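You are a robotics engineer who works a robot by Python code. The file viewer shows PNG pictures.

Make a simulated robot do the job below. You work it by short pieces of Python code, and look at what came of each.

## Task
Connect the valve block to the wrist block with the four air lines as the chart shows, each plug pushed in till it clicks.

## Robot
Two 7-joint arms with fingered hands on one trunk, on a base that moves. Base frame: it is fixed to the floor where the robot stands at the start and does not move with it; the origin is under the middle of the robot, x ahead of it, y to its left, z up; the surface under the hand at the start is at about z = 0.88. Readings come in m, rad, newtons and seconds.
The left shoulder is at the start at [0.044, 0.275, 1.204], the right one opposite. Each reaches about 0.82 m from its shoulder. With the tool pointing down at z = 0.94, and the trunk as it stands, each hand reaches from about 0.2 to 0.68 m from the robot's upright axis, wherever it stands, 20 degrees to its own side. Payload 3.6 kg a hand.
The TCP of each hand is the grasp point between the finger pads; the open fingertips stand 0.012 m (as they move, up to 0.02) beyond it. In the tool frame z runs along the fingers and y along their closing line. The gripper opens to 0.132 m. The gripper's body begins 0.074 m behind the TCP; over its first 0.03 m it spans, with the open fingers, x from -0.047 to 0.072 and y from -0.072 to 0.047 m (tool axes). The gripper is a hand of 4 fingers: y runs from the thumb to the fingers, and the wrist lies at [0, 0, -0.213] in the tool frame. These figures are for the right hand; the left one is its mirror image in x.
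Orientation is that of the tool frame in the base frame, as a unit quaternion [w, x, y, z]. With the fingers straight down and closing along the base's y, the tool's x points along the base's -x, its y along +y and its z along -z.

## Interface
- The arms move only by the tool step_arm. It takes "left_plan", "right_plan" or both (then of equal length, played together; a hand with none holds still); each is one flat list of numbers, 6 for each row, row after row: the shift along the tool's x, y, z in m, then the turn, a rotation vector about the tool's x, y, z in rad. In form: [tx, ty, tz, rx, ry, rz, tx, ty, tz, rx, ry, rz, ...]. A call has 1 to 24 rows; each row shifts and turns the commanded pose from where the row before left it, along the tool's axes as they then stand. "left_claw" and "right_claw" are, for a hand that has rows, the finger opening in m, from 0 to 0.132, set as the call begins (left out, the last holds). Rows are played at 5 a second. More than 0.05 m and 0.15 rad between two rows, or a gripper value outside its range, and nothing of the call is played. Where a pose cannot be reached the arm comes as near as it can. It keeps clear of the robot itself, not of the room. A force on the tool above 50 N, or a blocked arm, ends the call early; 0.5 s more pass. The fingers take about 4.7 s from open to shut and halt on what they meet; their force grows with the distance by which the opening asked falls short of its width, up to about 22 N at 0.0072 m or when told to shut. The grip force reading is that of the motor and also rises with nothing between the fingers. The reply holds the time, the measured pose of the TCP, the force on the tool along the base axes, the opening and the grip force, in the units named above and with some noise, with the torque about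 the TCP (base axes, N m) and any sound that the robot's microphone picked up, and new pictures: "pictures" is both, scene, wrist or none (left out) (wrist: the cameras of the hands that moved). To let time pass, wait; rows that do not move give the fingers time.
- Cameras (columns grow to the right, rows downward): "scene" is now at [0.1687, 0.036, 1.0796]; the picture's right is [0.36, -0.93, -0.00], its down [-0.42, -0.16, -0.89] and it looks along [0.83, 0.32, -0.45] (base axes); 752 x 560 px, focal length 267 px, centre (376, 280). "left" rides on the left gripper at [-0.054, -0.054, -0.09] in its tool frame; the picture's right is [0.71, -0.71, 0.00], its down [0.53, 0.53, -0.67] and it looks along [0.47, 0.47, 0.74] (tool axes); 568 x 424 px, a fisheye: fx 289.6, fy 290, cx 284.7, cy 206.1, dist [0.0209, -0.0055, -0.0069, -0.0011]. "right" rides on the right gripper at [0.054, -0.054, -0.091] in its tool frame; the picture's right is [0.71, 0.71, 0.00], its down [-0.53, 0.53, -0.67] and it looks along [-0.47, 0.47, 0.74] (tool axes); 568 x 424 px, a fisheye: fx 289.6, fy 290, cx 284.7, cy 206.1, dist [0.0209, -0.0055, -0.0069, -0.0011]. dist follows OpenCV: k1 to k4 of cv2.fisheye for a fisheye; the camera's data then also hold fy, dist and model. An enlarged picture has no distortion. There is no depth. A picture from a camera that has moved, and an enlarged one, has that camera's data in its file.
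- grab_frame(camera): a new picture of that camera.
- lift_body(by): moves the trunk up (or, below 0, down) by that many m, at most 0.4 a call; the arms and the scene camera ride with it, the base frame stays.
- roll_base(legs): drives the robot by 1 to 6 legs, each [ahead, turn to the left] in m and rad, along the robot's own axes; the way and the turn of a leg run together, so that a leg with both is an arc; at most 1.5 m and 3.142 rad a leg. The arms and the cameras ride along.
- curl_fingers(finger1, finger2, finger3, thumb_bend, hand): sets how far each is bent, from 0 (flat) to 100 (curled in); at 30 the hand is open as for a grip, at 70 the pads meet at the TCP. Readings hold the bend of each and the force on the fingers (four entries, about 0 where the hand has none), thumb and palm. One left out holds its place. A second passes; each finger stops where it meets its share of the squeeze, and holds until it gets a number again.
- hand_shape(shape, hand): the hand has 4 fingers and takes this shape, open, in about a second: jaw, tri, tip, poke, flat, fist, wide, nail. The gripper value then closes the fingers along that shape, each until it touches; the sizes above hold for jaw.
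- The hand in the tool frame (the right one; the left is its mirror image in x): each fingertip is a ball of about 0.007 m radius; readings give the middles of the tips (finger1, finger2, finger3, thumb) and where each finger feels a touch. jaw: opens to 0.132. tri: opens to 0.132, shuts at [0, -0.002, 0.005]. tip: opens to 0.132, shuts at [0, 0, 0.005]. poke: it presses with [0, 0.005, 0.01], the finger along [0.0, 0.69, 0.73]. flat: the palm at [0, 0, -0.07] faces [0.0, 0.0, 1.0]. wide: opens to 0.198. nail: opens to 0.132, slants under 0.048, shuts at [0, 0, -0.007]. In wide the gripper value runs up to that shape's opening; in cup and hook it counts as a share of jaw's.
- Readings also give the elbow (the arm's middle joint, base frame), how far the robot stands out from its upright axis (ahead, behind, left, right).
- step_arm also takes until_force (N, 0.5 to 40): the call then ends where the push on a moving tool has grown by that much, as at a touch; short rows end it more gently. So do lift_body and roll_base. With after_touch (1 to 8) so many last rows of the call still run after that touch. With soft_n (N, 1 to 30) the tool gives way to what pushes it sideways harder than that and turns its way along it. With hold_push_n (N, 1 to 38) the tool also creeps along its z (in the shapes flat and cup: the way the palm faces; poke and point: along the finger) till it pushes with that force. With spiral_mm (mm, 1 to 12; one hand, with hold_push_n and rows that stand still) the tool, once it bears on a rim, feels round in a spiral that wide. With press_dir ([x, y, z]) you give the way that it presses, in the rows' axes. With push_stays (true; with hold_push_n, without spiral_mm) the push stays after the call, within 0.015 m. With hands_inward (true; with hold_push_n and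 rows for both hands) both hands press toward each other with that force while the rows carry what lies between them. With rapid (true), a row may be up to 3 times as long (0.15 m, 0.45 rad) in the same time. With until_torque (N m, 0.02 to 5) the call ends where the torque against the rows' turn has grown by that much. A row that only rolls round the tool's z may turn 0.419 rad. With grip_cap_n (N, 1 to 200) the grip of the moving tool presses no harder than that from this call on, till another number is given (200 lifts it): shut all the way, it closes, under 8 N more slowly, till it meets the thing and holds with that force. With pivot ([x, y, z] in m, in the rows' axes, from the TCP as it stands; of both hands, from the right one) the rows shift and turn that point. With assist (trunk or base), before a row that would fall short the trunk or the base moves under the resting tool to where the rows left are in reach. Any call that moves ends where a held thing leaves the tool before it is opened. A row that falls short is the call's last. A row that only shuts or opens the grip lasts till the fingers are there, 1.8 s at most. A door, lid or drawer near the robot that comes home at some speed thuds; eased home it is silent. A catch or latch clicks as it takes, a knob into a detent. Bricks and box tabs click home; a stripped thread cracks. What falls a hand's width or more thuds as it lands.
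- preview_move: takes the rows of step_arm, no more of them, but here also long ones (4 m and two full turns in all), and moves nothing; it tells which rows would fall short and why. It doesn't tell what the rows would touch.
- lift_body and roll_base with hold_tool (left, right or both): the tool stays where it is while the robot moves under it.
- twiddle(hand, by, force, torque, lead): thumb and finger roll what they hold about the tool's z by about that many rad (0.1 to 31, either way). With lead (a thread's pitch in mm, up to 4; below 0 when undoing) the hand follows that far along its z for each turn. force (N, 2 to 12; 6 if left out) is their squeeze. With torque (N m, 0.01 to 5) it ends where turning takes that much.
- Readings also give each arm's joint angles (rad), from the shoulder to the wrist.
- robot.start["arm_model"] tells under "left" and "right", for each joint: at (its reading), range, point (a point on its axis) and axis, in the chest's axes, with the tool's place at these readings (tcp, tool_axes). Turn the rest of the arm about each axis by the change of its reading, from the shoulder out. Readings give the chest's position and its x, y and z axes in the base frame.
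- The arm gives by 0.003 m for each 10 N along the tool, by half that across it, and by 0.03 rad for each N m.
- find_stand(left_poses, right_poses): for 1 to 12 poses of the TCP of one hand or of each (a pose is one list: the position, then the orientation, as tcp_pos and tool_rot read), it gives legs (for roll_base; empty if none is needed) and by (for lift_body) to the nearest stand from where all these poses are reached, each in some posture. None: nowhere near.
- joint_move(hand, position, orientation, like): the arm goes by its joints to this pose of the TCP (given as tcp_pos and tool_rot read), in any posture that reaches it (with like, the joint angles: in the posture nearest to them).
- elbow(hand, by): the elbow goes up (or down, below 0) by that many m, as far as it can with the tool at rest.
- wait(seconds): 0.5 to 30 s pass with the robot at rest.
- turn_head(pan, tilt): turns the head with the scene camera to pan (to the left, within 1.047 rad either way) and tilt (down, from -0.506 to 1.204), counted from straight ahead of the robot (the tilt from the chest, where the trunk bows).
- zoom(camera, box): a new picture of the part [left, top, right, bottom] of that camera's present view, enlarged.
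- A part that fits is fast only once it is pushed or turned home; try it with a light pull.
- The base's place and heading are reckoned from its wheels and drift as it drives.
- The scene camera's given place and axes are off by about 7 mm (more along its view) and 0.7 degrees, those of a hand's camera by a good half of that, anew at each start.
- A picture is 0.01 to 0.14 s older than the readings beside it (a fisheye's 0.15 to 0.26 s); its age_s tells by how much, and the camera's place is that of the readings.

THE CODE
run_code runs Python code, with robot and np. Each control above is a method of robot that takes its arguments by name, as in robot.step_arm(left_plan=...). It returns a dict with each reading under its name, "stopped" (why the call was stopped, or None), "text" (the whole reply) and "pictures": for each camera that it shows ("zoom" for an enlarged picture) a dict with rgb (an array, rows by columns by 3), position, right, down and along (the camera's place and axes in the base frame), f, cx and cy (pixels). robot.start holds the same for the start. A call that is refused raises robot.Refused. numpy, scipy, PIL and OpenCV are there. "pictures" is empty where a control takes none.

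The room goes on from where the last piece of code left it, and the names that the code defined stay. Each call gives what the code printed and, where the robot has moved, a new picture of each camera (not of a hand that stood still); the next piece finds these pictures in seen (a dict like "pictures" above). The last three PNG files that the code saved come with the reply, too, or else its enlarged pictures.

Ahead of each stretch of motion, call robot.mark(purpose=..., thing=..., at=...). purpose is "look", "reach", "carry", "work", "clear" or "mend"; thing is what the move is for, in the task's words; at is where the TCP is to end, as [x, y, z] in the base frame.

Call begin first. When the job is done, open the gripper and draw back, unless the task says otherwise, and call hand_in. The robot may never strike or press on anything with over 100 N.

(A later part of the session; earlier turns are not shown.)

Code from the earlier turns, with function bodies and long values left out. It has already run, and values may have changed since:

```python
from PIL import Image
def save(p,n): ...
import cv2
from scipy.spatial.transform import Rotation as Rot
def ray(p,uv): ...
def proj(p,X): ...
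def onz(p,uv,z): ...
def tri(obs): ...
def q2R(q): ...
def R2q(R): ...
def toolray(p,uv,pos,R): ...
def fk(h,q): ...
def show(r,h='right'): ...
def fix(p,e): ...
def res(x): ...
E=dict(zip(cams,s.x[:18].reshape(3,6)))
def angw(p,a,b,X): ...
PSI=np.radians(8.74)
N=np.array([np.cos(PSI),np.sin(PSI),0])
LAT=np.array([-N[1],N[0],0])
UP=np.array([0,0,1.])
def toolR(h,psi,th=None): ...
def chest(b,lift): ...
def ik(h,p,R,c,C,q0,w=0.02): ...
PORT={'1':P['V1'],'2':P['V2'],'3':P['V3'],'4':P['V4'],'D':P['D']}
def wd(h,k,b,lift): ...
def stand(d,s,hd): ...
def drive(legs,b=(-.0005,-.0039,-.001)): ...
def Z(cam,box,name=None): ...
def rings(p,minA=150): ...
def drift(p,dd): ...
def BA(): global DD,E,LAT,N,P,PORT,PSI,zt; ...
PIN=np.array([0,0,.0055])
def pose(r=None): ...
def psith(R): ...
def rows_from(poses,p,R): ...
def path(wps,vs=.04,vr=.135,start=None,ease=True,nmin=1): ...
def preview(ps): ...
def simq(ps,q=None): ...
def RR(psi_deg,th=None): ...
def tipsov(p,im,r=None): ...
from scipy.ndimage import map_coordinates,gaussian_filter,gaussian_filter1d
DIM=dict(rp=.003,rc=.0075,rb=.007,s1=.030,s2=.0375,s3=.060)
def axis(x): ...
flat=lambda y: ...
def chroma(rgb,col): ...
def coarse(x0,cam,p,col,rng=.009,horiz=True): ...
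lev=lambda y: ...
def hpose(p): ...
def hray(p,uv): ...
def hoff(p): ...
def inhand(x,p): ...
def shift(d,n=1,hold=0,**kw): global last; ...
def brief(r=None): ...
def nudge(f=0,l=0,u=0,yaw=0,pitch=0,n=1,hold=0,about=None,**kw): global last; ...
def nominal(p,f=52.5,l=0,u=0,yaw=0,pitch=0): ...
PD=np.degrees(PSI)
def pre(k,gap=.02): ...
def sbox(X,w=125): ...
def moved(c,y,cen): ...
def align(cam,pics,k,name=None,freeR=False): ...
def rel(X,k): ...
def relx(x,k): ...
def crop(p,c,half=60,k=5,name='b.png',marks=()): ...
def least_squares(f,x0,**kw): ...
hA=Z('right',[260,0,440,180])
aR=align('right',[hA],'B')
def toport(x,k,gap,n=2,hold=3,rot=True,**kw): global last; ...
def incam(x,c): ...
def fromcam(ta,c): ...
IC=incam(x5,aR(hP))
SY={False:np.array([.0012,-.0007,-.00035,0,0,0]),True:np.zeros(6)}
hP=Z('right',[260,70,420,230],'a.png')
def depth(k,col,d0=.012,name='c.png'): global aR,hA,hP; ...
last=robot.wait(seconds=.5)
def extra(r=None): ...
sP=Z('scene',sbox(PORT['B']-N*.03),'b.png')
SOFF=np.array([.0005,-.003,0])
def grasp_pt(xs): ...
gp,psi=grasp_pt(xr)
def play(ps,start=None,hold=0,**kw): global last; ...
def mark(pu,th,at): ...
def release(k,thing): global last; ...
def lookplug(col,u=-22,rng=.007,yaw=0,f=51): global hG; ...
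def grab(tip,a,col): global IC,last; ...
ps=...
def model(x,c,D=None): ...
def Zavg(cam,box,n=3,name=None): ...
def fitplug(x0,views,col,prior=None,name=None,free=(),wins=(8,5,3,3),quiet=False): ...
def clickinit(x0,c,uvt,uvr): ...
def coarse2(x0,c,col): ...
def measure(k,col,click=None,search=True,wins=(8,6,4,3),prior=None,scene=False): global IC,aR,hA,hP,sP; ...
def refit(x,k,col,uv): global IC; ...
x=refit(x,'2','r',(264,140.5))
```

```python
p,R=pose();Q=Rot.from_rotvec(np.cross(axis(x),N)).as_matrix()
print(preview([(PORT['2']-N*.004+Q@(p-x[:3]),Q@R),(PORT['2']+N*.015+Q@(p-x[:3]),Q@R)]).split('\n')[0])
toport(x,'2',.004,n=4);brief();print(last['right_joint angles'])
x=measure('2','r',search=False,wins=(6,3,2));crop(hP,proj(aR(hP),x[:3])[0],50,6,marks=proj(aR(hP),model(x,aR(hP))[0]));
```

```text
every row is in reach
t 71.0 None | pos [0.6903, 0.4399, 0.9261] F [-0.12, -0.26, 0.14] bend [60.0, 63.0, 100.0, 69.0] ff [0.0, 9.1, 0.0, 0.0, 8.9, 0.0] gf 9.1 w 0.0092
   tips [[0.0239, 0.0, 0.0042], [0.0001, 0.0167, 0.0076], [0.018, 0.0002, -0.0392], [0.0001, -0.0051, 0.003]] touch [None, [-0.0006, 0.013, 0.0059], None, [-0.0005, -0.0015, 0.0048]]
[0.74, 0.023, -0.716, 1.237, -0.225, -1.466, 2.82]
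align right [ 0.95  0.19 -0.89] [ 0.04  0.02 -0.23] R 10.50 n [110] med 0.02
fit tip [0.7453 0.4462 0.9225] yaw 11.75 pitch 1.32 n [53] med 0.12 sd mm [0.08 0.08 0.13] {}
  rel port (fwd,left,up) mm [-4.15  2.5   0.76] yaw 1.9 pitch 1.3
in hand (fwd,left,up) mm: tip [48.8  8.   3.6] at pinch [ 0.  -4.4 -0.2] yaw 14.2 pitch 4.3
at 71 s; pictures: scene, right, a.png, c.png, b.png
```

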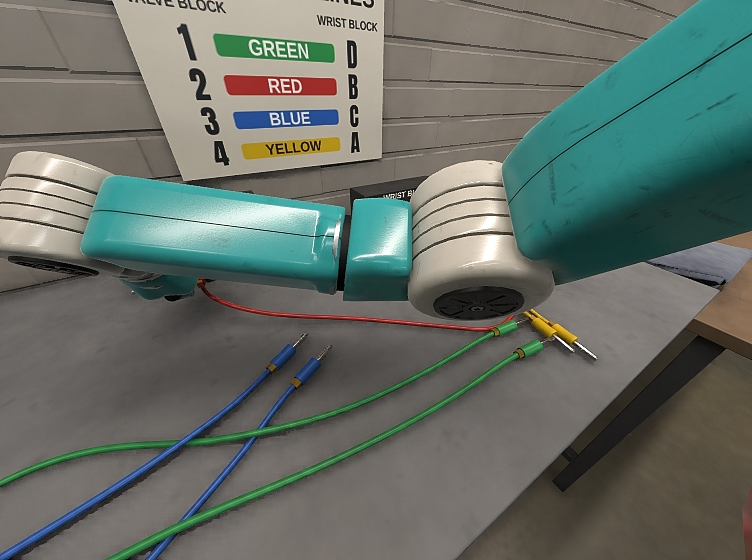

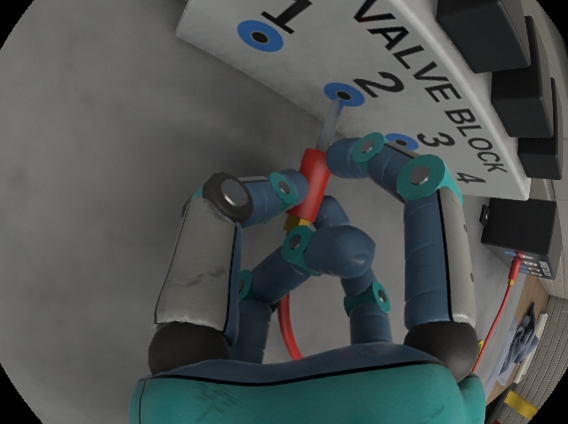

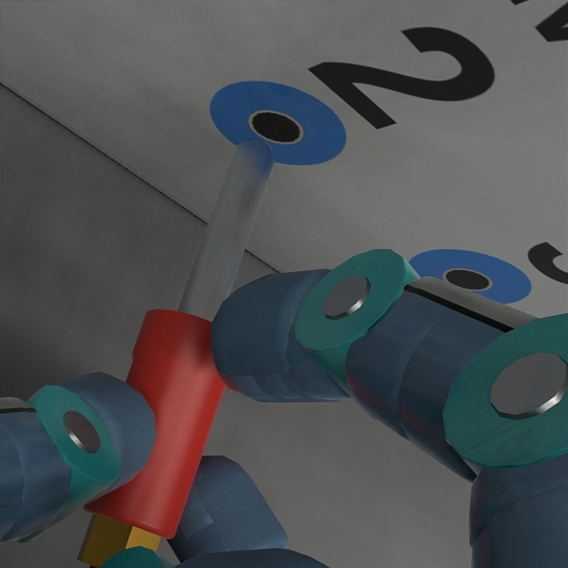

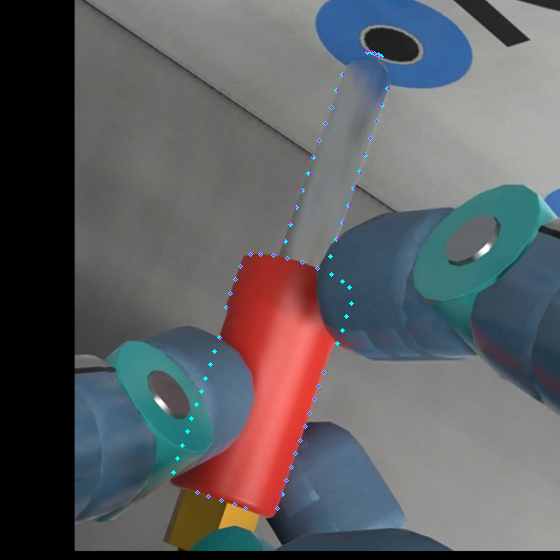

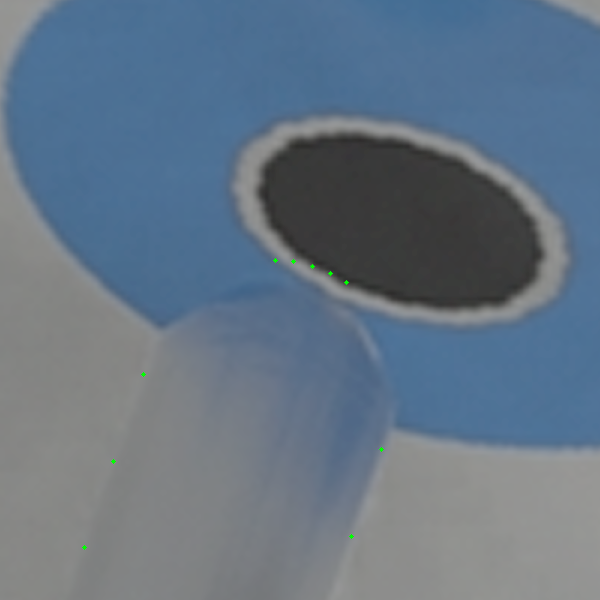

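```python
_model=model
def refit(x,k,col,uv=None,duv=None):
    "uv: outer end of the pin in hP; automatic tip edges are left out"
    global IC,model
    c=aR(hP)
    if uv is None:uv=proj(c,_model(x,c)[0][-3])[0]+(duv if duv is not None else 0)
    def pr(y):
        pts=_model(y,c)[0];u=proj(c,[pts[-3],y[:3],y[:3]-axis(y)*.03]);n=u[1]-u[2];n/=np.linalg.norm(n);return [(u[0]-uv)@n/.3]
    model=lambda *a:tuple(v[:-5] for v in _model(*a))
    try:x=fitplug(x,[(None,c)],col,pr,wins=(6,4,3),name='c.png')
    finally:model=_model
    relx(x,k);IC=incam(x,c);inhand(fromcam(IC,fix(hP,E['right'])),hP)
    crop(hP,proj(c,x[:3])[0],50,6,marks=proj(c,model(x,c)[0]));return x
def track(k,col):
    "the plug has not slid along its axis since the last fit"
    global hA,hP,aR
    hA=Z('right',[250,0,450,200]);hP=Zavg('right',[260,70,420,230],3,'a.png');aR=align('right',[hA],k)
    return refit(fromcam(IC,aR(hP)),k,col)
x=refit(x,'2','r',duv=np.array([-1,3.7]))
mark('work','red plug into valve port 2',PORT['2']-N*.04)
toport(x,'2',.002,n=1,rot=False);brief();x=track('2','r')
```

```text
fit tip [0.7452 0.4457 0.9217] yaw 10.85 pitch 0.00 n [48] med 0.19 sd mm [0.08 0.06 0.11] {}
  rel port (fwd,left,up) mm [-4.31  2.03  0.04] yaw 1.0 pitch 0.0
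in hand (fwd,left,up) mm: tip [48.8  7.5  2.8] at pinch [ 0.  -4.1  0.3] yaw 13.3 pitch 3.0
t 71.9 None | pos [0.6928, 0.4374, 0.9252] F [0.39, -0.49, 0.16] bend [60.0, 63.0, 100.0, 69.0] ff [0.0, 9.1, 0.0, 0.1, 8.8, 0.0] gf 8.9 w 0.0092
   tips [[0.0239, 0.0, 0.0042], [0.0001, 0.0167, 0.0076], [0.018, 0.0002, -0.0392], [0.0001, -0.0051, 0.003]] touch [None, [-0.0014, 0.0124, 0.0061], None, [0.0002, -0.0014, 0.0057]]
align right [1.65 0.7  0.33] [ 0.26 -0.03 -0.05] R 10.50 n [98] med 0.04
fit tip [0.7488 0.4443 0.922 ] yaw 10.93 pitch 0.06 n [47] med 0.22 sd mm [0.08 0.06 0.12] {}
  rel port (fwd,left,up) mm [-1.07  0.06  0.25] yaw 1.1 pitch 0.1
in hand (fwd,left,up) mm: tip [48.8  7.4  2.9] at pinch [ 0.  -4.1  0.2] yaw 13.2 pitch 3.0
at 72 s; pictures: scene, right, a.png, c.png, b.png
```

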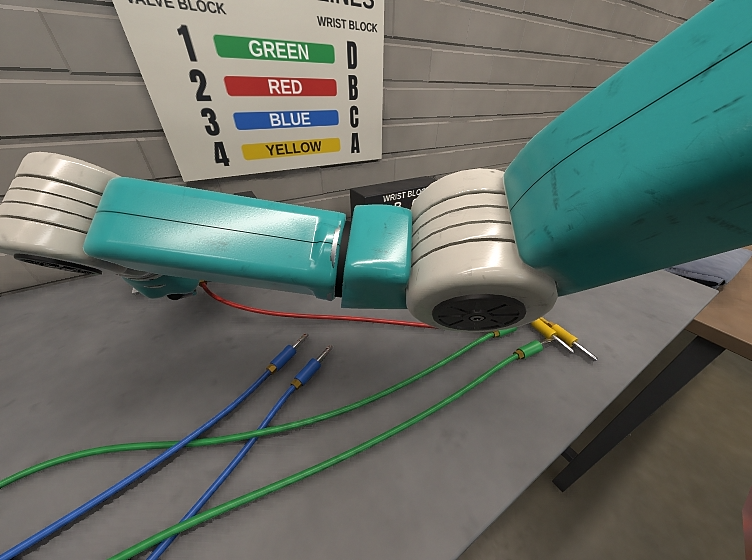

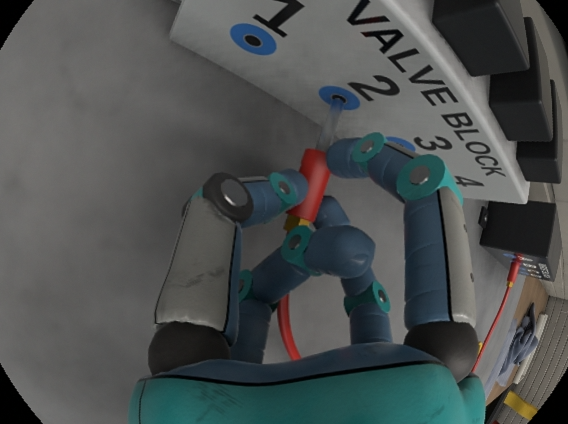

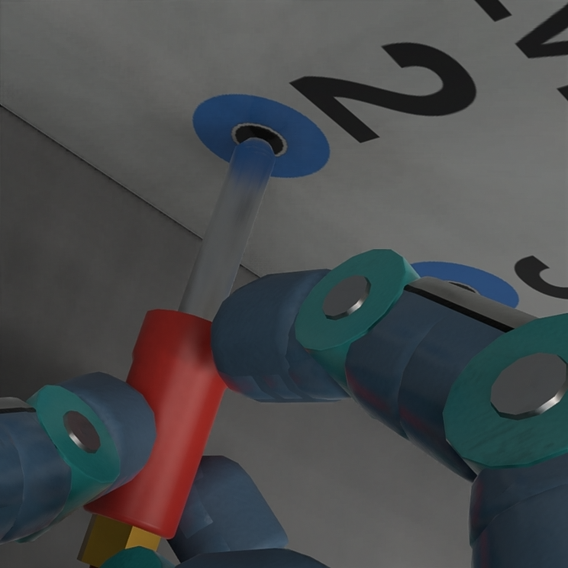

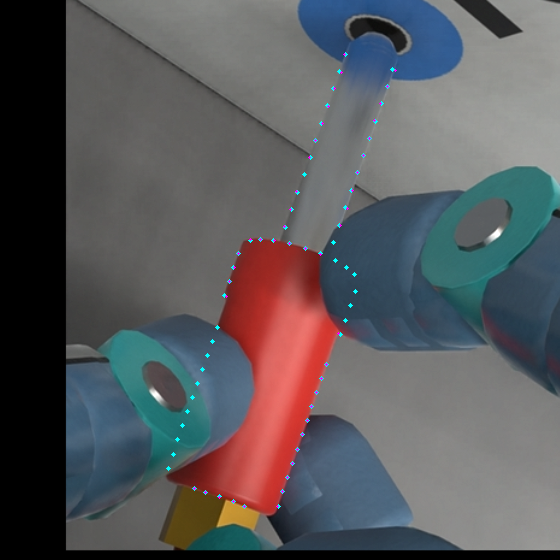

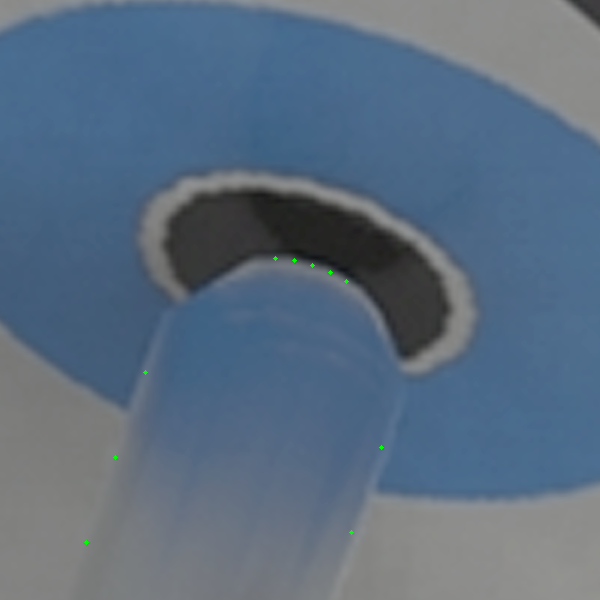

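```python
def depth(k,col,name='c.png'):
    global hA,hP,aR,model
    hA=Z('right',[205,0,445,240]);hP=Z('right',[235,70,405,240],'a.png');aR=align('right',[hA],k);c=aR(hP)
    ch,S=chroma(hP['rgb'],col);M=gaussian_filter(np.clip(ch/S/.4,0,1),1.5);best=(-1e9,0)
    for d in np.arange(-.002,.033,.0005):
        x=np.r_[PORT[k]+N*d,PSI,0];pts,tg,ins,kd=model(x,c);m=(kd=='col')|((kd=='rear')&(col!='y'));dn=pts[m]-ins[m];dn/=np.linalg.norm(dn,axis=1)[:,None]
        sc=map_coordinates(M,proj(c,pts[m]-dn*.0015).T[::-1],order=1).sum()-map_coordinates(M,proj(c,pts[m]+dn*.0015).T[::-1],order=1).sum()
        if sc>best[0]:best=(sc,x)
    def pr(y):
        a=axis(y);m=y[:3]-a*((y[:3]-PORT[k])@N)/(a@N)-PORT[k];return [m@LAT/.0002,m[2]/.0002,(y[3]-PSI)/.02,y[4]/.02]
    model=lambda *a:tuple(v[22:-5] for v in _model(*a))
    try:x=fitplug(best[1],[(None,c)],col,pr,name=name,wins=(12,8,5,4))
    finally:model=_model
    relx(x,k)
    hp,hR=hpose(hP);c0=fix(hP,E['right']);A0=np.stack([c0[j] for j in('right','down','along')]);A1=np.stack([c[j] for j in('right','down','along')],1)
    pin=c['position']+A1@A0@(hp+hR@PIN-c0['position']);print('  pinch rel port',rel(pin,k),'psi,th',(np.degrees(psith(A1@A0@hR))-[PD,0]).round(1))
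    return x,pin
def start_in(x,k,col):
    d=PORT[k]+N*.0135-x[:3];lat=d-N*(d@N);p,R=pose();L=d@N
    ps=[(p+lat+N*s_,R) for s_ in np.r_[.001,.003,.005,np.linspace(.005,L,4)[1:]]]
    play(ps,until_force=6);brief();print('went',(pose()[0]-p)@N)
    return depth(k,col)
x,pin=start_in(x,'2','r')
```

```text
t 73.5 None | pos [0.7048, 0.4411, 0.9259] F [-3.3, -1.2, -0.6] bend [60.0, 63.0, 100.0, 69.0] ff [0.0, 9.5, 0.0, 0.0, 8.7, 0.0] gf 8.6 w 0.0091
   tips [[0.0239, 0.0, 0.0042], [0.0001, 0.0167, 0.0076], [0.018, 0.0002, -0.0392], [-0.0001, -0.0048, 0.0032]] touch [None, [-0.0012, 0.013, 0.0071], None, [0.0001, -0.0006, 0.0045]]
went 0.012455781964590204
align right [ 0.42 -0.01 -0.9 ] [ 0.08 -0.07 -0.16] R 10.50 n [89] med 0.01
fit tip [0.7596 0.4462 0.9218] yaw 10.45 pitch 0.53 n [27] med 0.04 sd mm [0.08 0.11 0.12] {}
  rel port (fwd,left,up) mm [9.92 0.04 0.07] yaw 0.6 pitch 0.5
  pinch rel port [-39.3    3.72  -0.45] psi,th [-12.2  44.7]
at 73 s; pictures: scene, right, a.png, c.png
```

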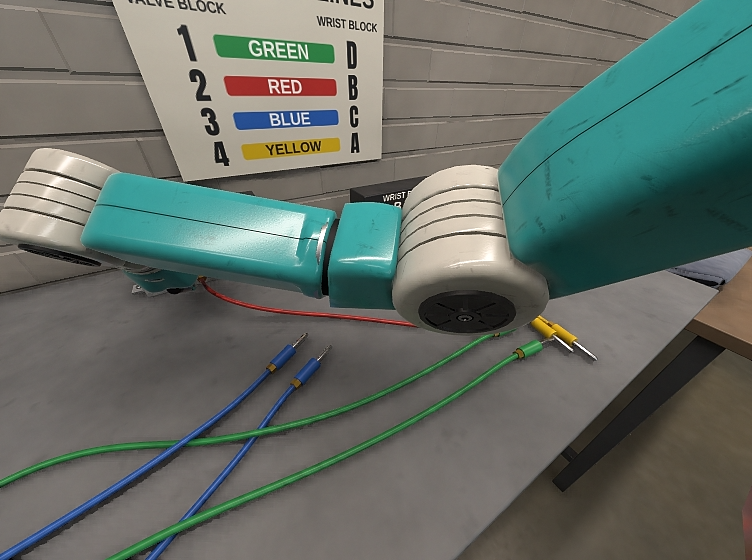

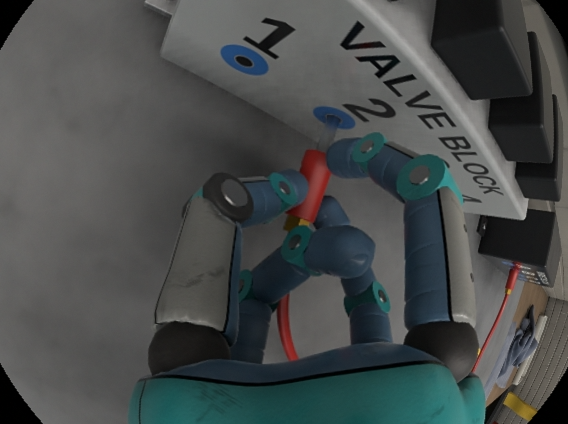

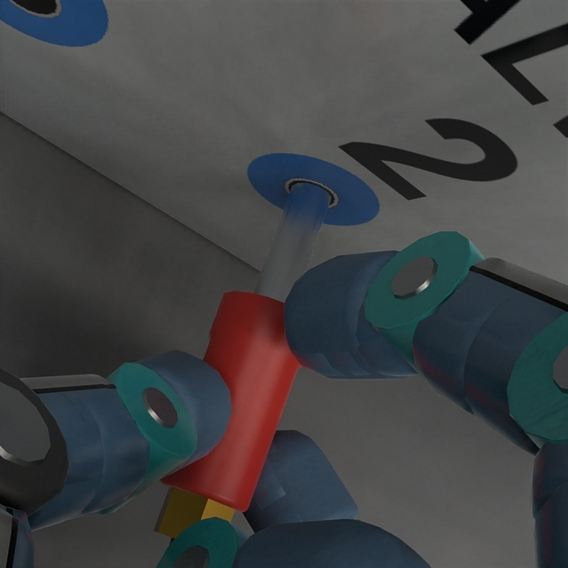

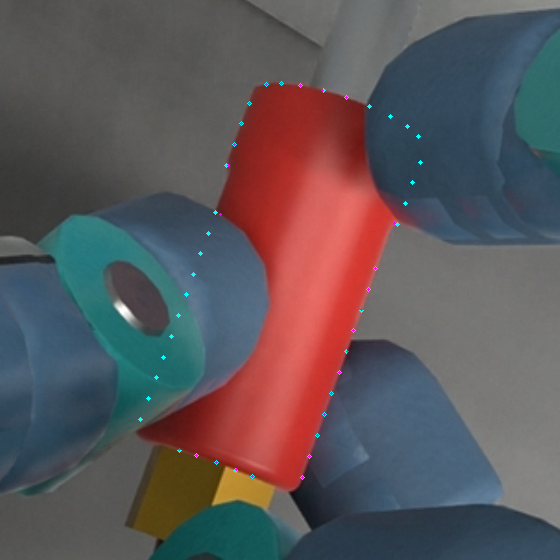

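```python
shift(N*.005,3);brief()
last=robot.curl_fingers(hand='right',finger2=61,thumb_bend=62);brief()
x,pin=depth('2','r')
```

```text
t 74.5 None | pos [0.7129, 0.4414, 0.9256] F [-1.7, -5.7, -0.7] bend [60.0, 67.0, 100.0, 69.0] ff [0.0, 5.5, 0.0, 0.0, 0.0, 0.0] gf 2.5 w 0.0123
   tips [[0.0239, 0.0, 0.0042], [0.0002, 0.0132, 0.0049], [0.018, 0.0002, -0.0392], [0.0006, -0.0132, 0.0078]] touch [None, [-0.0015, 0.0082, 0.004], None, None]
t 75.5 None | pos [0.713, 0.4423, 0.9251] F [-0.5, -2.21, -0.27] bend [60.0, 60.0, 100.0, 62.0] ff [0.1, 0.0, 0.1, 0.0, 0.0, 0.0] gf 0.0 w 0.0159
   tips [[0.0239, 0.0, 0.0042], [-0.0006, 0.0233, 0.0051], [0.018, 0.0002, -0.0392], [0.0006, -0.0198, 0.0048]] touch None
align right [ 1.72 -0.95  0.03] [ 0.09 -0.02 -0.12] R 10.50 n [60] med 0.03
fit tip [0.7659 0.4473 0.9219] yaw 10.26 pitch 1.14 n [39] med 0.11 sd mm [0.05 0.11 0.14] {}
  rel port (fwd,left,up) mm [16.33  0.08  0.24] yaw 0.4 pitch 1.1
  pinch rel port [-31.23   3.65  -0.62] psi,th [-12.2  44.8]
at 76 s; pictures: scene, right, a.png, c.png
```

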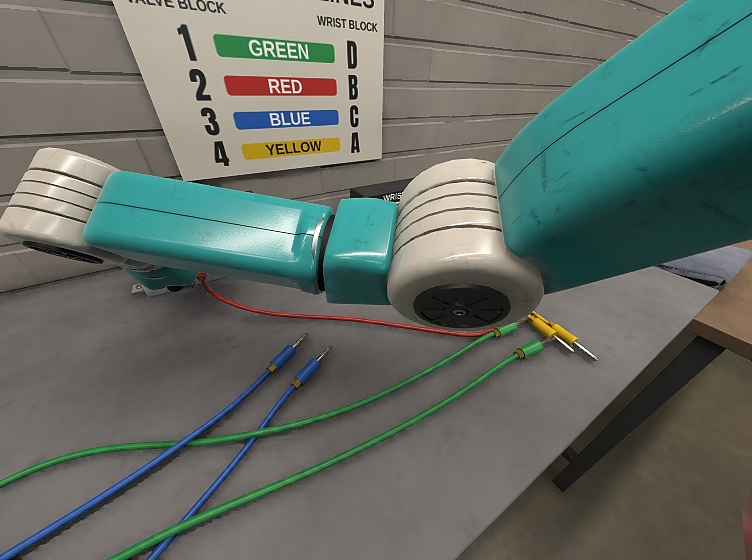

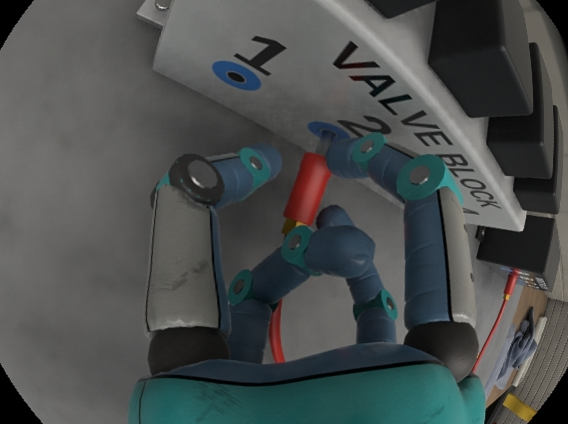

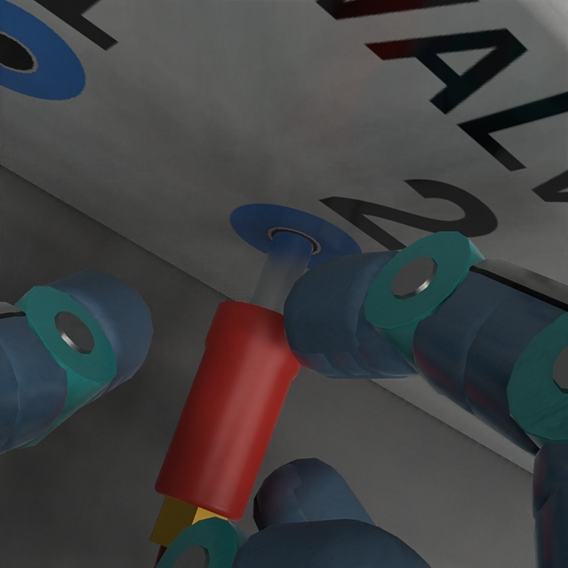

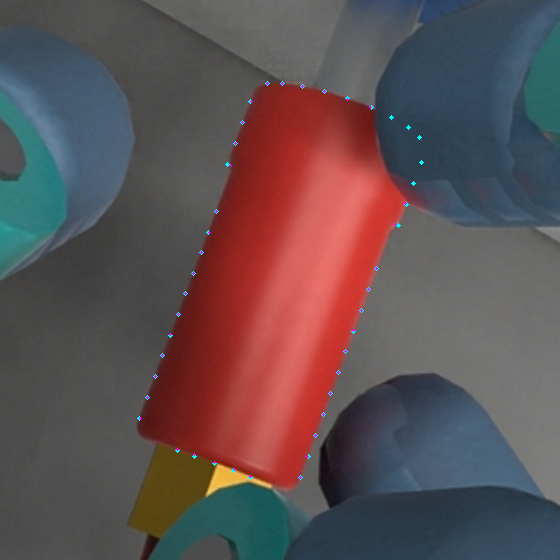

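```python
def behind(x,pin,k,col,dyaw=0,dth=0):
    global last
    tgt=x[:3]-axis(x)*.078;tgt[2]=np.clip(tgt[2],PORT[k][2]-.002,PORT[k][2]);p,R=pose();c=p+R@PIN;ps=[]
    n=2 if abs(dyaw)<12 else 3
    for s_ in np.arange(1,n+1)/n:
        Q=(Rot.from_rotvec(UP*np.radians(dyaw)*s_)*Rot.from_rotvec(-LAT*np.radians(dth)*s_)).as_matrix();ps.append((c+(tgt-pin)*s_+Q@(p-c),Q@R))
    play(ps)
    last=robot.curl_fingers(hand='right',finger2=71,thumb_bend=70);last=robot.wait(seconds=.5);brief()
    return depth(k,col)
x,pin=behind(x,pin,'2','r',dyaw=10)
```

```text
t 77.8 None | pos [0.6816, 0.4316, 0.9247] F [0.09, -0.72, 0.08] bend [60.0, 68.0, 100.0, 70.0] ff [0.0, 0.0, 0.0, 0.0, 0.0, 0.0] gf 0.0 w 0.0098
   tips [[0.0239, 0.0, 0.0042], [-0.0003, 0.0089, 0.0054], [0.018, 0.0002, -0.0392], [0.0003, -0.0084, 0.0059]] touch None
align right [1.53 0.89 0.97] [ 0.1   0.02 -0.28] R 10.50 n [118] med 0.02
fit tip [0.7659 0.4473 0.9221] yaw 9.52 pitch 1.50 n [37] med 0.23 sd mm [0.12 0.09 0.13] {}
  rel port (fwd,left,up) mm [16.35  0.01  0.35] yaw -0.3 pitch 1.5
  pinch rel port [-62.2   -1.01  -1.48] psi,th [-2.5 44.8]
at 78 s; pictures: scene, right, a.png, c.png
```

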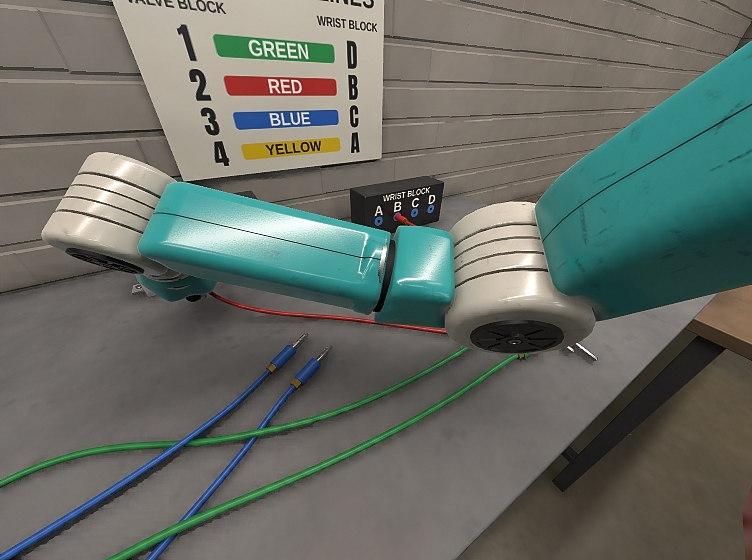

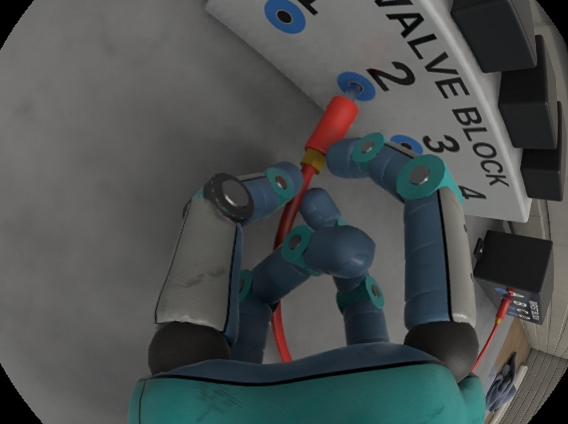

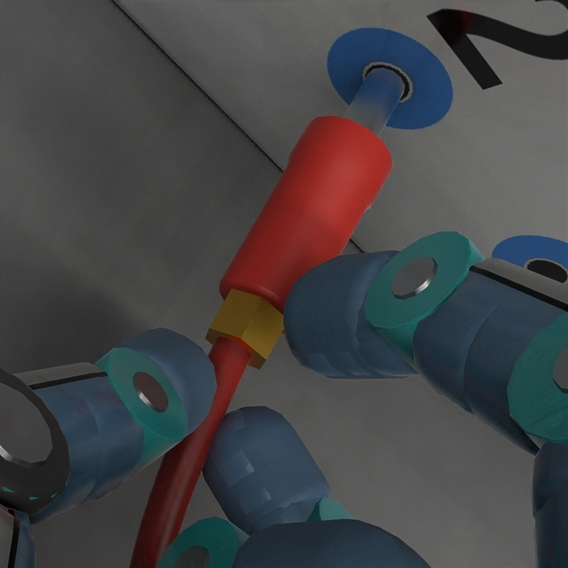

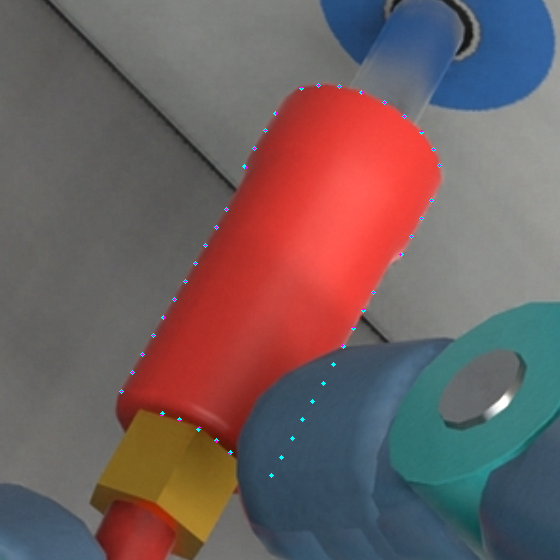

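```python
def home(pin,k,col,end=-.0345):
    d=PORT[k]+N*end+UP*.0003-pin;L=d@N;lat=d-N*L;p,R=pose();n=int(np.ceil(L/.0035))
    play([(p+lat*min(1,3*i/n)+N*L*i/n,R) for i in range(1,n+1)],hold=2,until_force=19);brief()
    return depth(k,col)
x,pin=home(pin,'2','r')
```

```text
>> heard: snap
t 80.0 None | pos [0.7034, 0.4371, 0.9268] F [-13.36, -3.32, 0.33] bend [60.0, 68.0, 100.0, 70.0] ff [0.0, 3.9, 0.0, 0.1, 3.0, 0.1] gf 3.5 w 0.0092
   tips [[0.0239, 0.0, 0.0042], [-0.0003, 0.0089, 0.0054], [0.018, 0.0002, -0.0392], [0.0004, -0.0057, 0.0063]] touch [None, [0.0013, 0.0072, 0.0087], None, [0.002, -0.0033, 0.0086]]
   >> heard: snap
align right [1.53 0.34 0.69] [ 0.1   0.04 -0.13] R 10.50 n [69] med 0.02
fit tip [0.7795 0.4494 0.922 ] yaw 9.24 pitch 0.60 n [35] med 0.09 sd mm [0.08 0.11 0.16] {}
  rel port (fwd,left,up) mm [30.06 -0.19  0.25] yaw -0.6 pitch 0.6
  pinch rel port [-40.22   0.93   0.67] psi,th [-2.4 44.4]
at 80 s; pictures: scene, right, a.png, c.png
```

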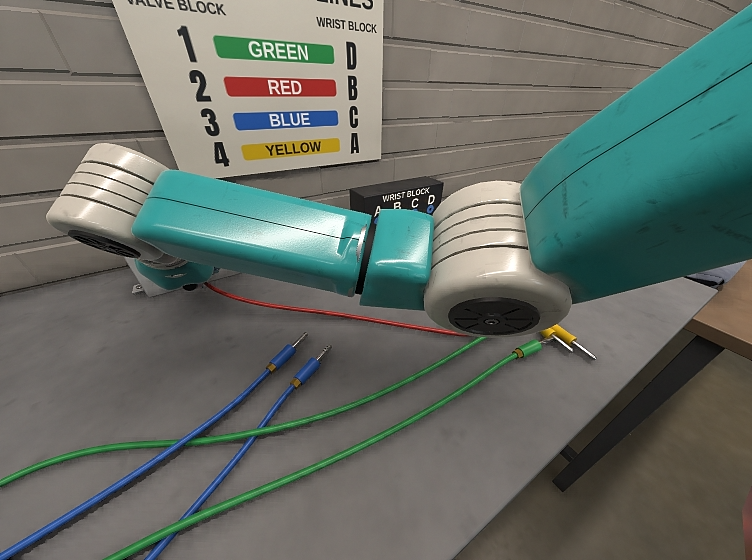

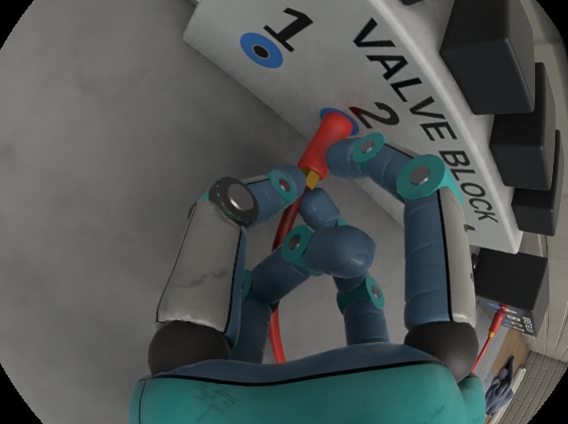

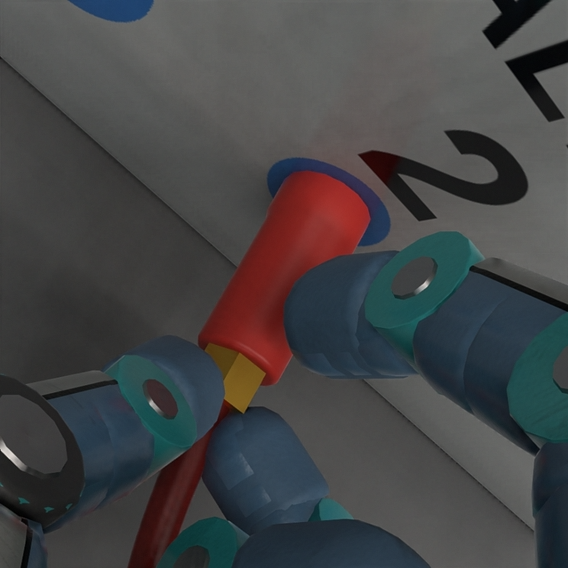

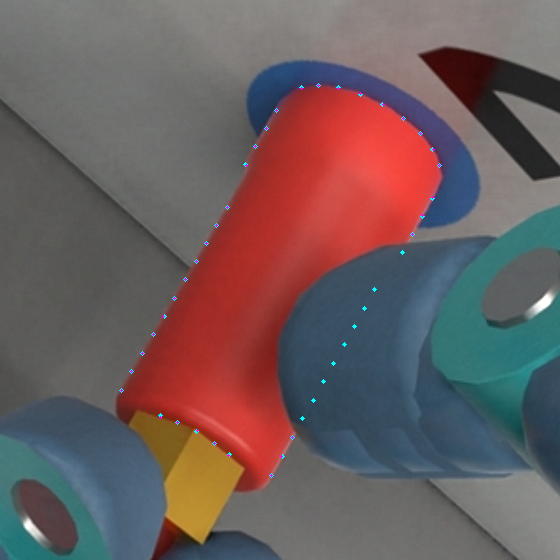

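```python
c=fix(seen['scene'],E['scene'])
for uv in[(545,328),(573,350),(566,334),(596,360),(640,365)]:print(onz(c,uv,.8895))
release('2','red plug in port 2')
mark('reach','yellow plug',[.44,-.03,.89])
b0=PORT['2']-N*.06
ps=path([(b0-N*.02+UP*.05,RR(PD+8,38)),([.58,.22,1.0],RR(70,30)),([.50,.02,.98],RR(125,38))],vs=.04,vr=.14)
print(len(ps),preview(ps).split('\n')[0]);play(ps,hold=1);print(last['right_joint angles'])
sy=Z('scene',[475,280,620,388],'a.png');sl=Z('scene',[300,170,620,408],'b.png')
```

```text
[ 0.4509 -0.0078  0.8895]
[ 0.4092 -0.0083  0.8895]
[ 0.4322 -0.025   0.8895]
[ 0.3879 -0.0204  0.8895]
[ 0.3637 -0.0628  0.8895]
t 81.8 None | pos [0.6961, 0.4346, 0.9262] F [0.64, 0.05, 0.32] bend [60.0, 62.0, 100.0, 61.0] ff [0.1, 0.0, 0.1, 0.0, 0.0, 0.0] gf 0.1 w 0.017
   tips [[0.0239, 0.0, 0.0042], [-0.0002, 0.0204, 0.0054], [0.018, 0.0002, -0.0392], [-0.0007, -0.0225, 0.005]] touch None
17 every row is in reach
[-0.159, 1.068, 0.152, 1.869, 1.761, -1.738, -0.024]
at 86 s; pictures: scene, right, a.png, b.png
```

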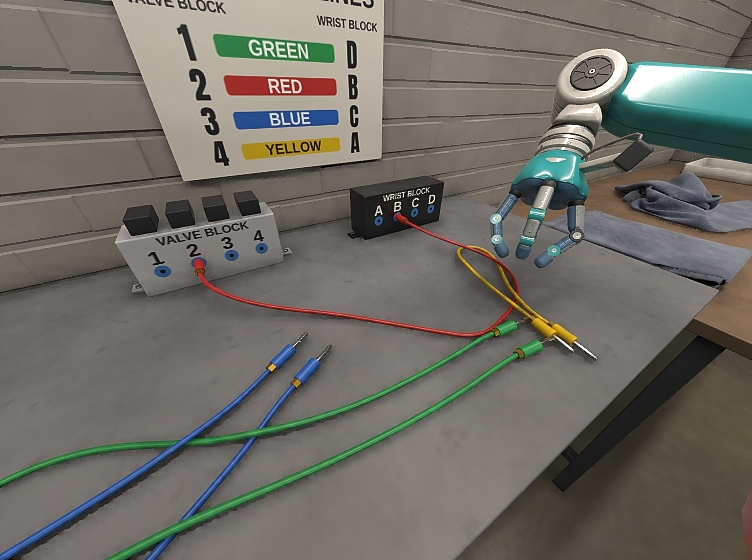

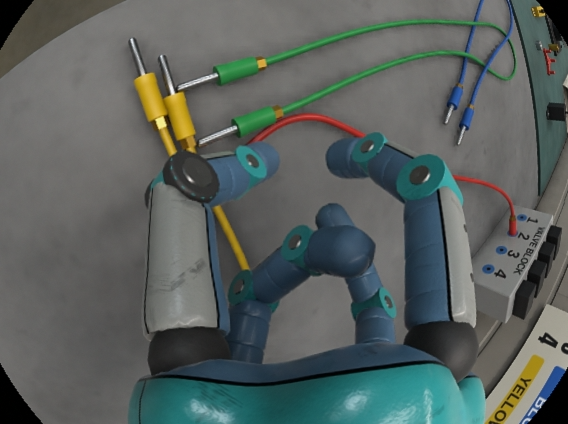

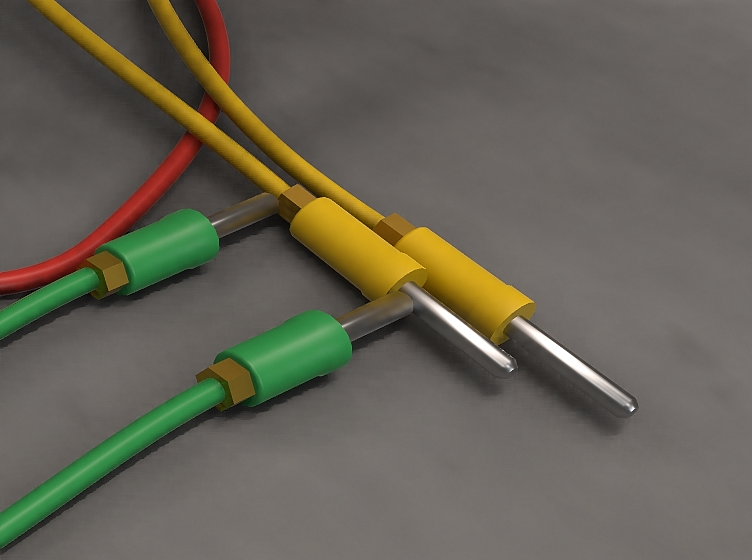

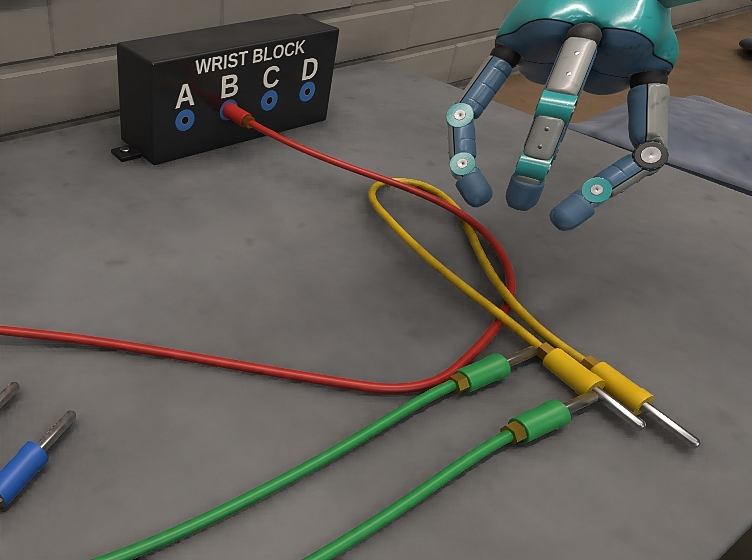

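```python
print(last['right_elbow'])
def sfit(p,col,uvt,uvr,cam='scene',name=None,prior=flat):
    c=fix(p,E[cam]);t=onz(c,uvt,.8898);d=t-onz(c,uvr,.8895);x=np.r_[t,np.arctan2(d[1],d[0]),.01]
    return fitplug(x,[(cam,p)],col,prior,name=name,wins=(8,6,4,3))
yn=sfit(sy,'y',(513,368),(302,214));yf=sfit(sy,'y',(634,409),(404,242));gn=sfit(sy,'g',(408,301),(238,378));gf=sfit(sy,'g',(275,203),(116,270))
hY=Z('right',[110,25,290,175],'a.png')
def relp(x,ref):
    a=axis(np.r_[ref[:4],0]);L=np.cross(UP,a);return [(round(-(x[:3]-axis(x)*s_-ref[:3])@a*1e3,1),round((x[:3]-axis(x)*s_-ref[:3])@L*1e3,1)) for s_ in(0,.03,.06,.068)]
for nm,x in[('yf',yf),('gn',gn),('gf',gf)]:print(nm,np.array(relp(x,yn)).tolist())
def topview(p,cam,x0,x1,y0,y1,res=.0005,z=.888,name='b.png'):
    c=fix(p,E[cam]);xs=np.arange(x1,x0,-res);ys=np.arange(y1,y0,-res);X,Y=np.meshgrid(xs,ys,indexing='ij')
    uv=proj(c,np.stack([X.ravel(),Y.ravel(),np.full(X.size,z)],1)).astype(np.float32).reshape(*X.shape,2)
    im=cv2.remap(p['rgb'],uv[...,0],uv[...,1],cv2.INTER_LINEAR)
    for v in np.arange(-1,1.2,.1):
        if x0<v<x1:cv2.putText(im,'%.1f'%v,(2,int((x1-v)/res)+4),0,.4,(255,255,255))
        if y0<v<y1:cv2.putText(im,'%.1f'%v,(int((y1-v)/res)-10,12),0,.4,(255,255,255))
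        for w in np.arange(-1,1.2,.1):
            if x0<v<x1 and y0<w<y1:cv2.circle(im,(int((y1-w)/res),int((x1-v)/res)),1,(255,255,255),-1)
    Image.fromarray(im).save(name)
topview(sl,'scene',.35,.85,-.2,.2,.0008)
topview(sy,'scene',.36,.56,-.08,.1,.0003,.8895,'c.png')
```

```text
[0.3101, -0.1988, 1.1344]
fit tip [ 0.4092 -0.0029  0.8901] yaw -180.76 pitch 0.58 n [40] med 0.29 sd mm [0.08 0.13 0.06] {}
fit tip [ 0.3884 -0.0187  0.8901] yaw -180.27 pitch 0.58 n [53] med 0.33 sd mm [0.05 0.12 0.06] {}
fit tip [ 0.4336 -0.0007  0.8901] yaw -86.69 pitch 0.58 n [66] med 0.23 sd mm [0.06 0.07 0.05] {}
fit tip [0.4738 0.0021 0.8901] yaw -85.77 pitch 0.58 n [71] med 0.23 sd mm [0.07 0.07 0.05] {}
yf [[-20.5, 16.1], [9.5, 15.8], [39.5, 15.6], [47.5, 15.5]]
gn [[24.4, -2.5], [22.3, -32.5], [20.1, -62.4], [19.6, -70.4]]
gf [[64.6, -5.9], [61.9, -35.7], [59.3, -65.6], [58.6, -73.6]]
at 86 s; pictures: a.png, b.png, c.png
```

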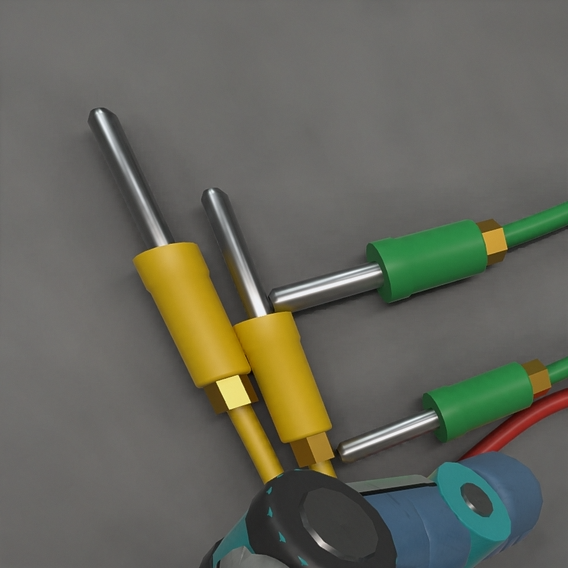

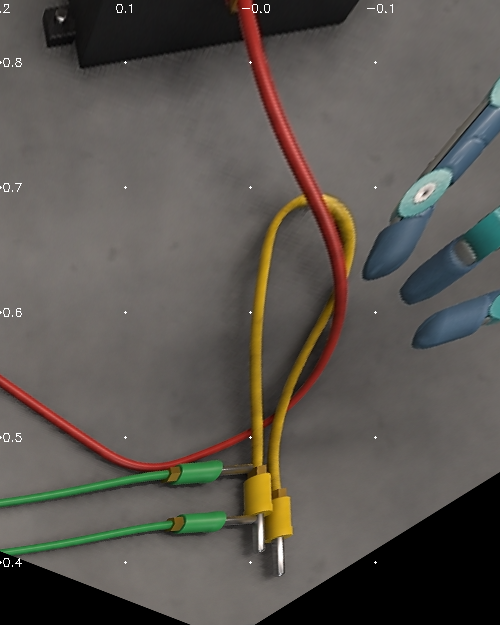

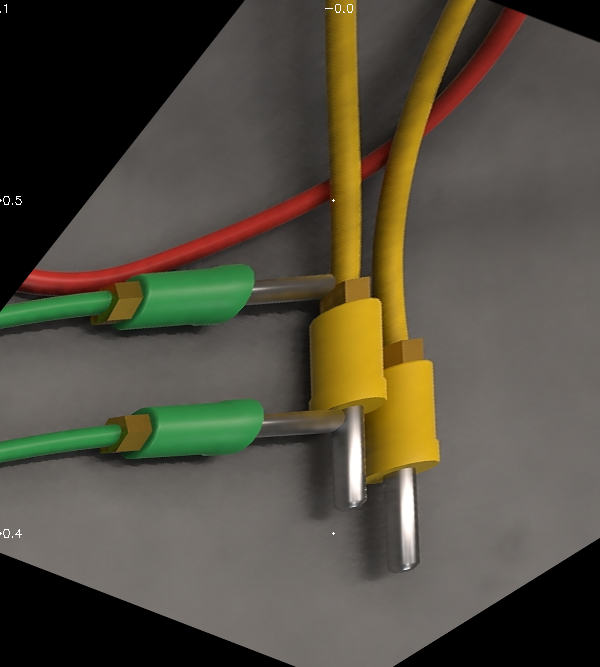

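```python
TH=np.radians(42)
ay=axis(np.r_[yn[:4],0]);Ly=np.cross(UP,ay);psi=np.degrees(yn[3])%360
def ypt(s_,l,u):
    q=yn[:3]-ay*s_*1e-3+Ly*l*1e-3+SOFF;q[2]=.889+u*1e-3;return q
ps=path([(ypt(30,28,55),RR(165,38)),(ypt(21,25.2,22),RR(psi))],vs=.03,vr=.12)
print(len(ps),preview(ps));simq(ps);
```

```text
10 every row is in reach
right fingertips at the last pose, as now bent (base frame): [[0.412, -0.031, 0.927], [0.431, -0.01, 0.911], [0.446, -0.031, 0.956], [0.43, -0.053, 0.911]]
0 [-0.18  1.13  0.12  1.87  1.79 -1.71 -0.09] e 0.000 0.000 m 0.30 [ 0.31 -0.21  1.15]
3 [-0.22  1.29 -0.02  1.87  1.83 -1.69 -0.42] e 0.000 0.000 m 0.32 [ 0.32 -0.22  1.19]
6 [-0.11  1.36 -0.27  1.87  1.78 -1.7  -0.67] e 0.000 0.000 m 0.31 [ 0.34 -0.22  1.21]
9 [ 0.12  1.32 -0.59  1.82  1.7  -1.73 -0.83] e 0.000 0.000 m 0.28 [ 0.37 -0.2   1.19]
at 86 s; pictures: scene
```

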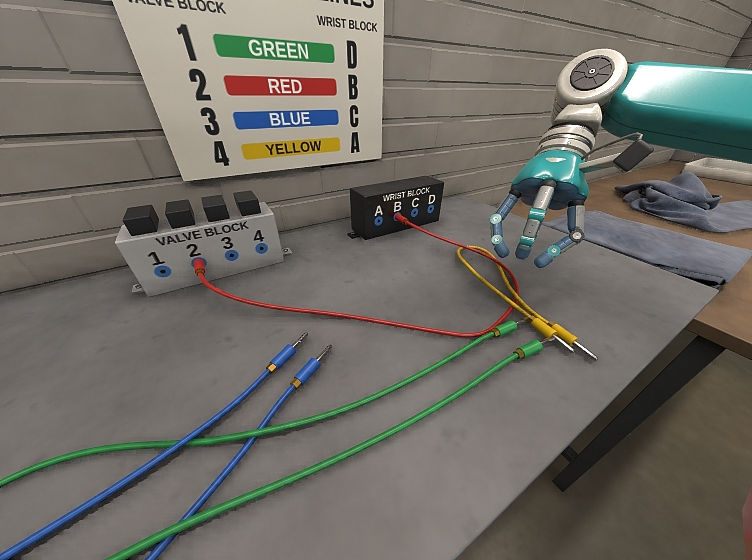

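```python
mark('mend','yellow plugs lying against each other',ypt(21,52,3))
play(ps,hold=2);brief();print(last['right_joint angles'])
hG=Z('right',[215,75,415,275],'a.png');s_=Z('scene',[485,270,610,363],'b.png')
x0=yf.copy();x0[:3]+=SOFF
xf=fitplug(coarse(x0,'right',hG,'y',.004),[('right',hG)],'y',lev,name='c.png',wins=(8,5,3));tip,a=inhand(xf,hG)
```

```text
t 88.7 None | pos [0.434, -0.0312, 0.9142] F [0.01, 0.34, -0.2] bend [60.0, 61.0, 100.0, 61.0] ff [0.0, 0.0, 0.0, 0.0, 0.0, 0.0] gf 0.0 w 0.017
   tips [[0.0239, 0.0, 0.0042], [-0.0002, 0.0204, 0.0054], [0.018, 0.0002, -0.0392], [-0.0007, -0.0225, 0.005]] touch None
[0.073, 1.278, -0.51, 1.822, 1.662, -1.778, -0.822]
fit tip [ 0.3879 -0.0235  0.8892] yaw -176.31 pitch 0.47 n [57] med 0.19 sd mm [0.14 0.25 0.44] {}
in hand (fwd,left,up) mm: tip [ 42.7  -5.9 -21.6] at pinch [  0.   -9.2 -22. ] yaw 4.4 pitch 0.6
at 89 s; pictures: scene, right, a.png, b.png, c.png
```

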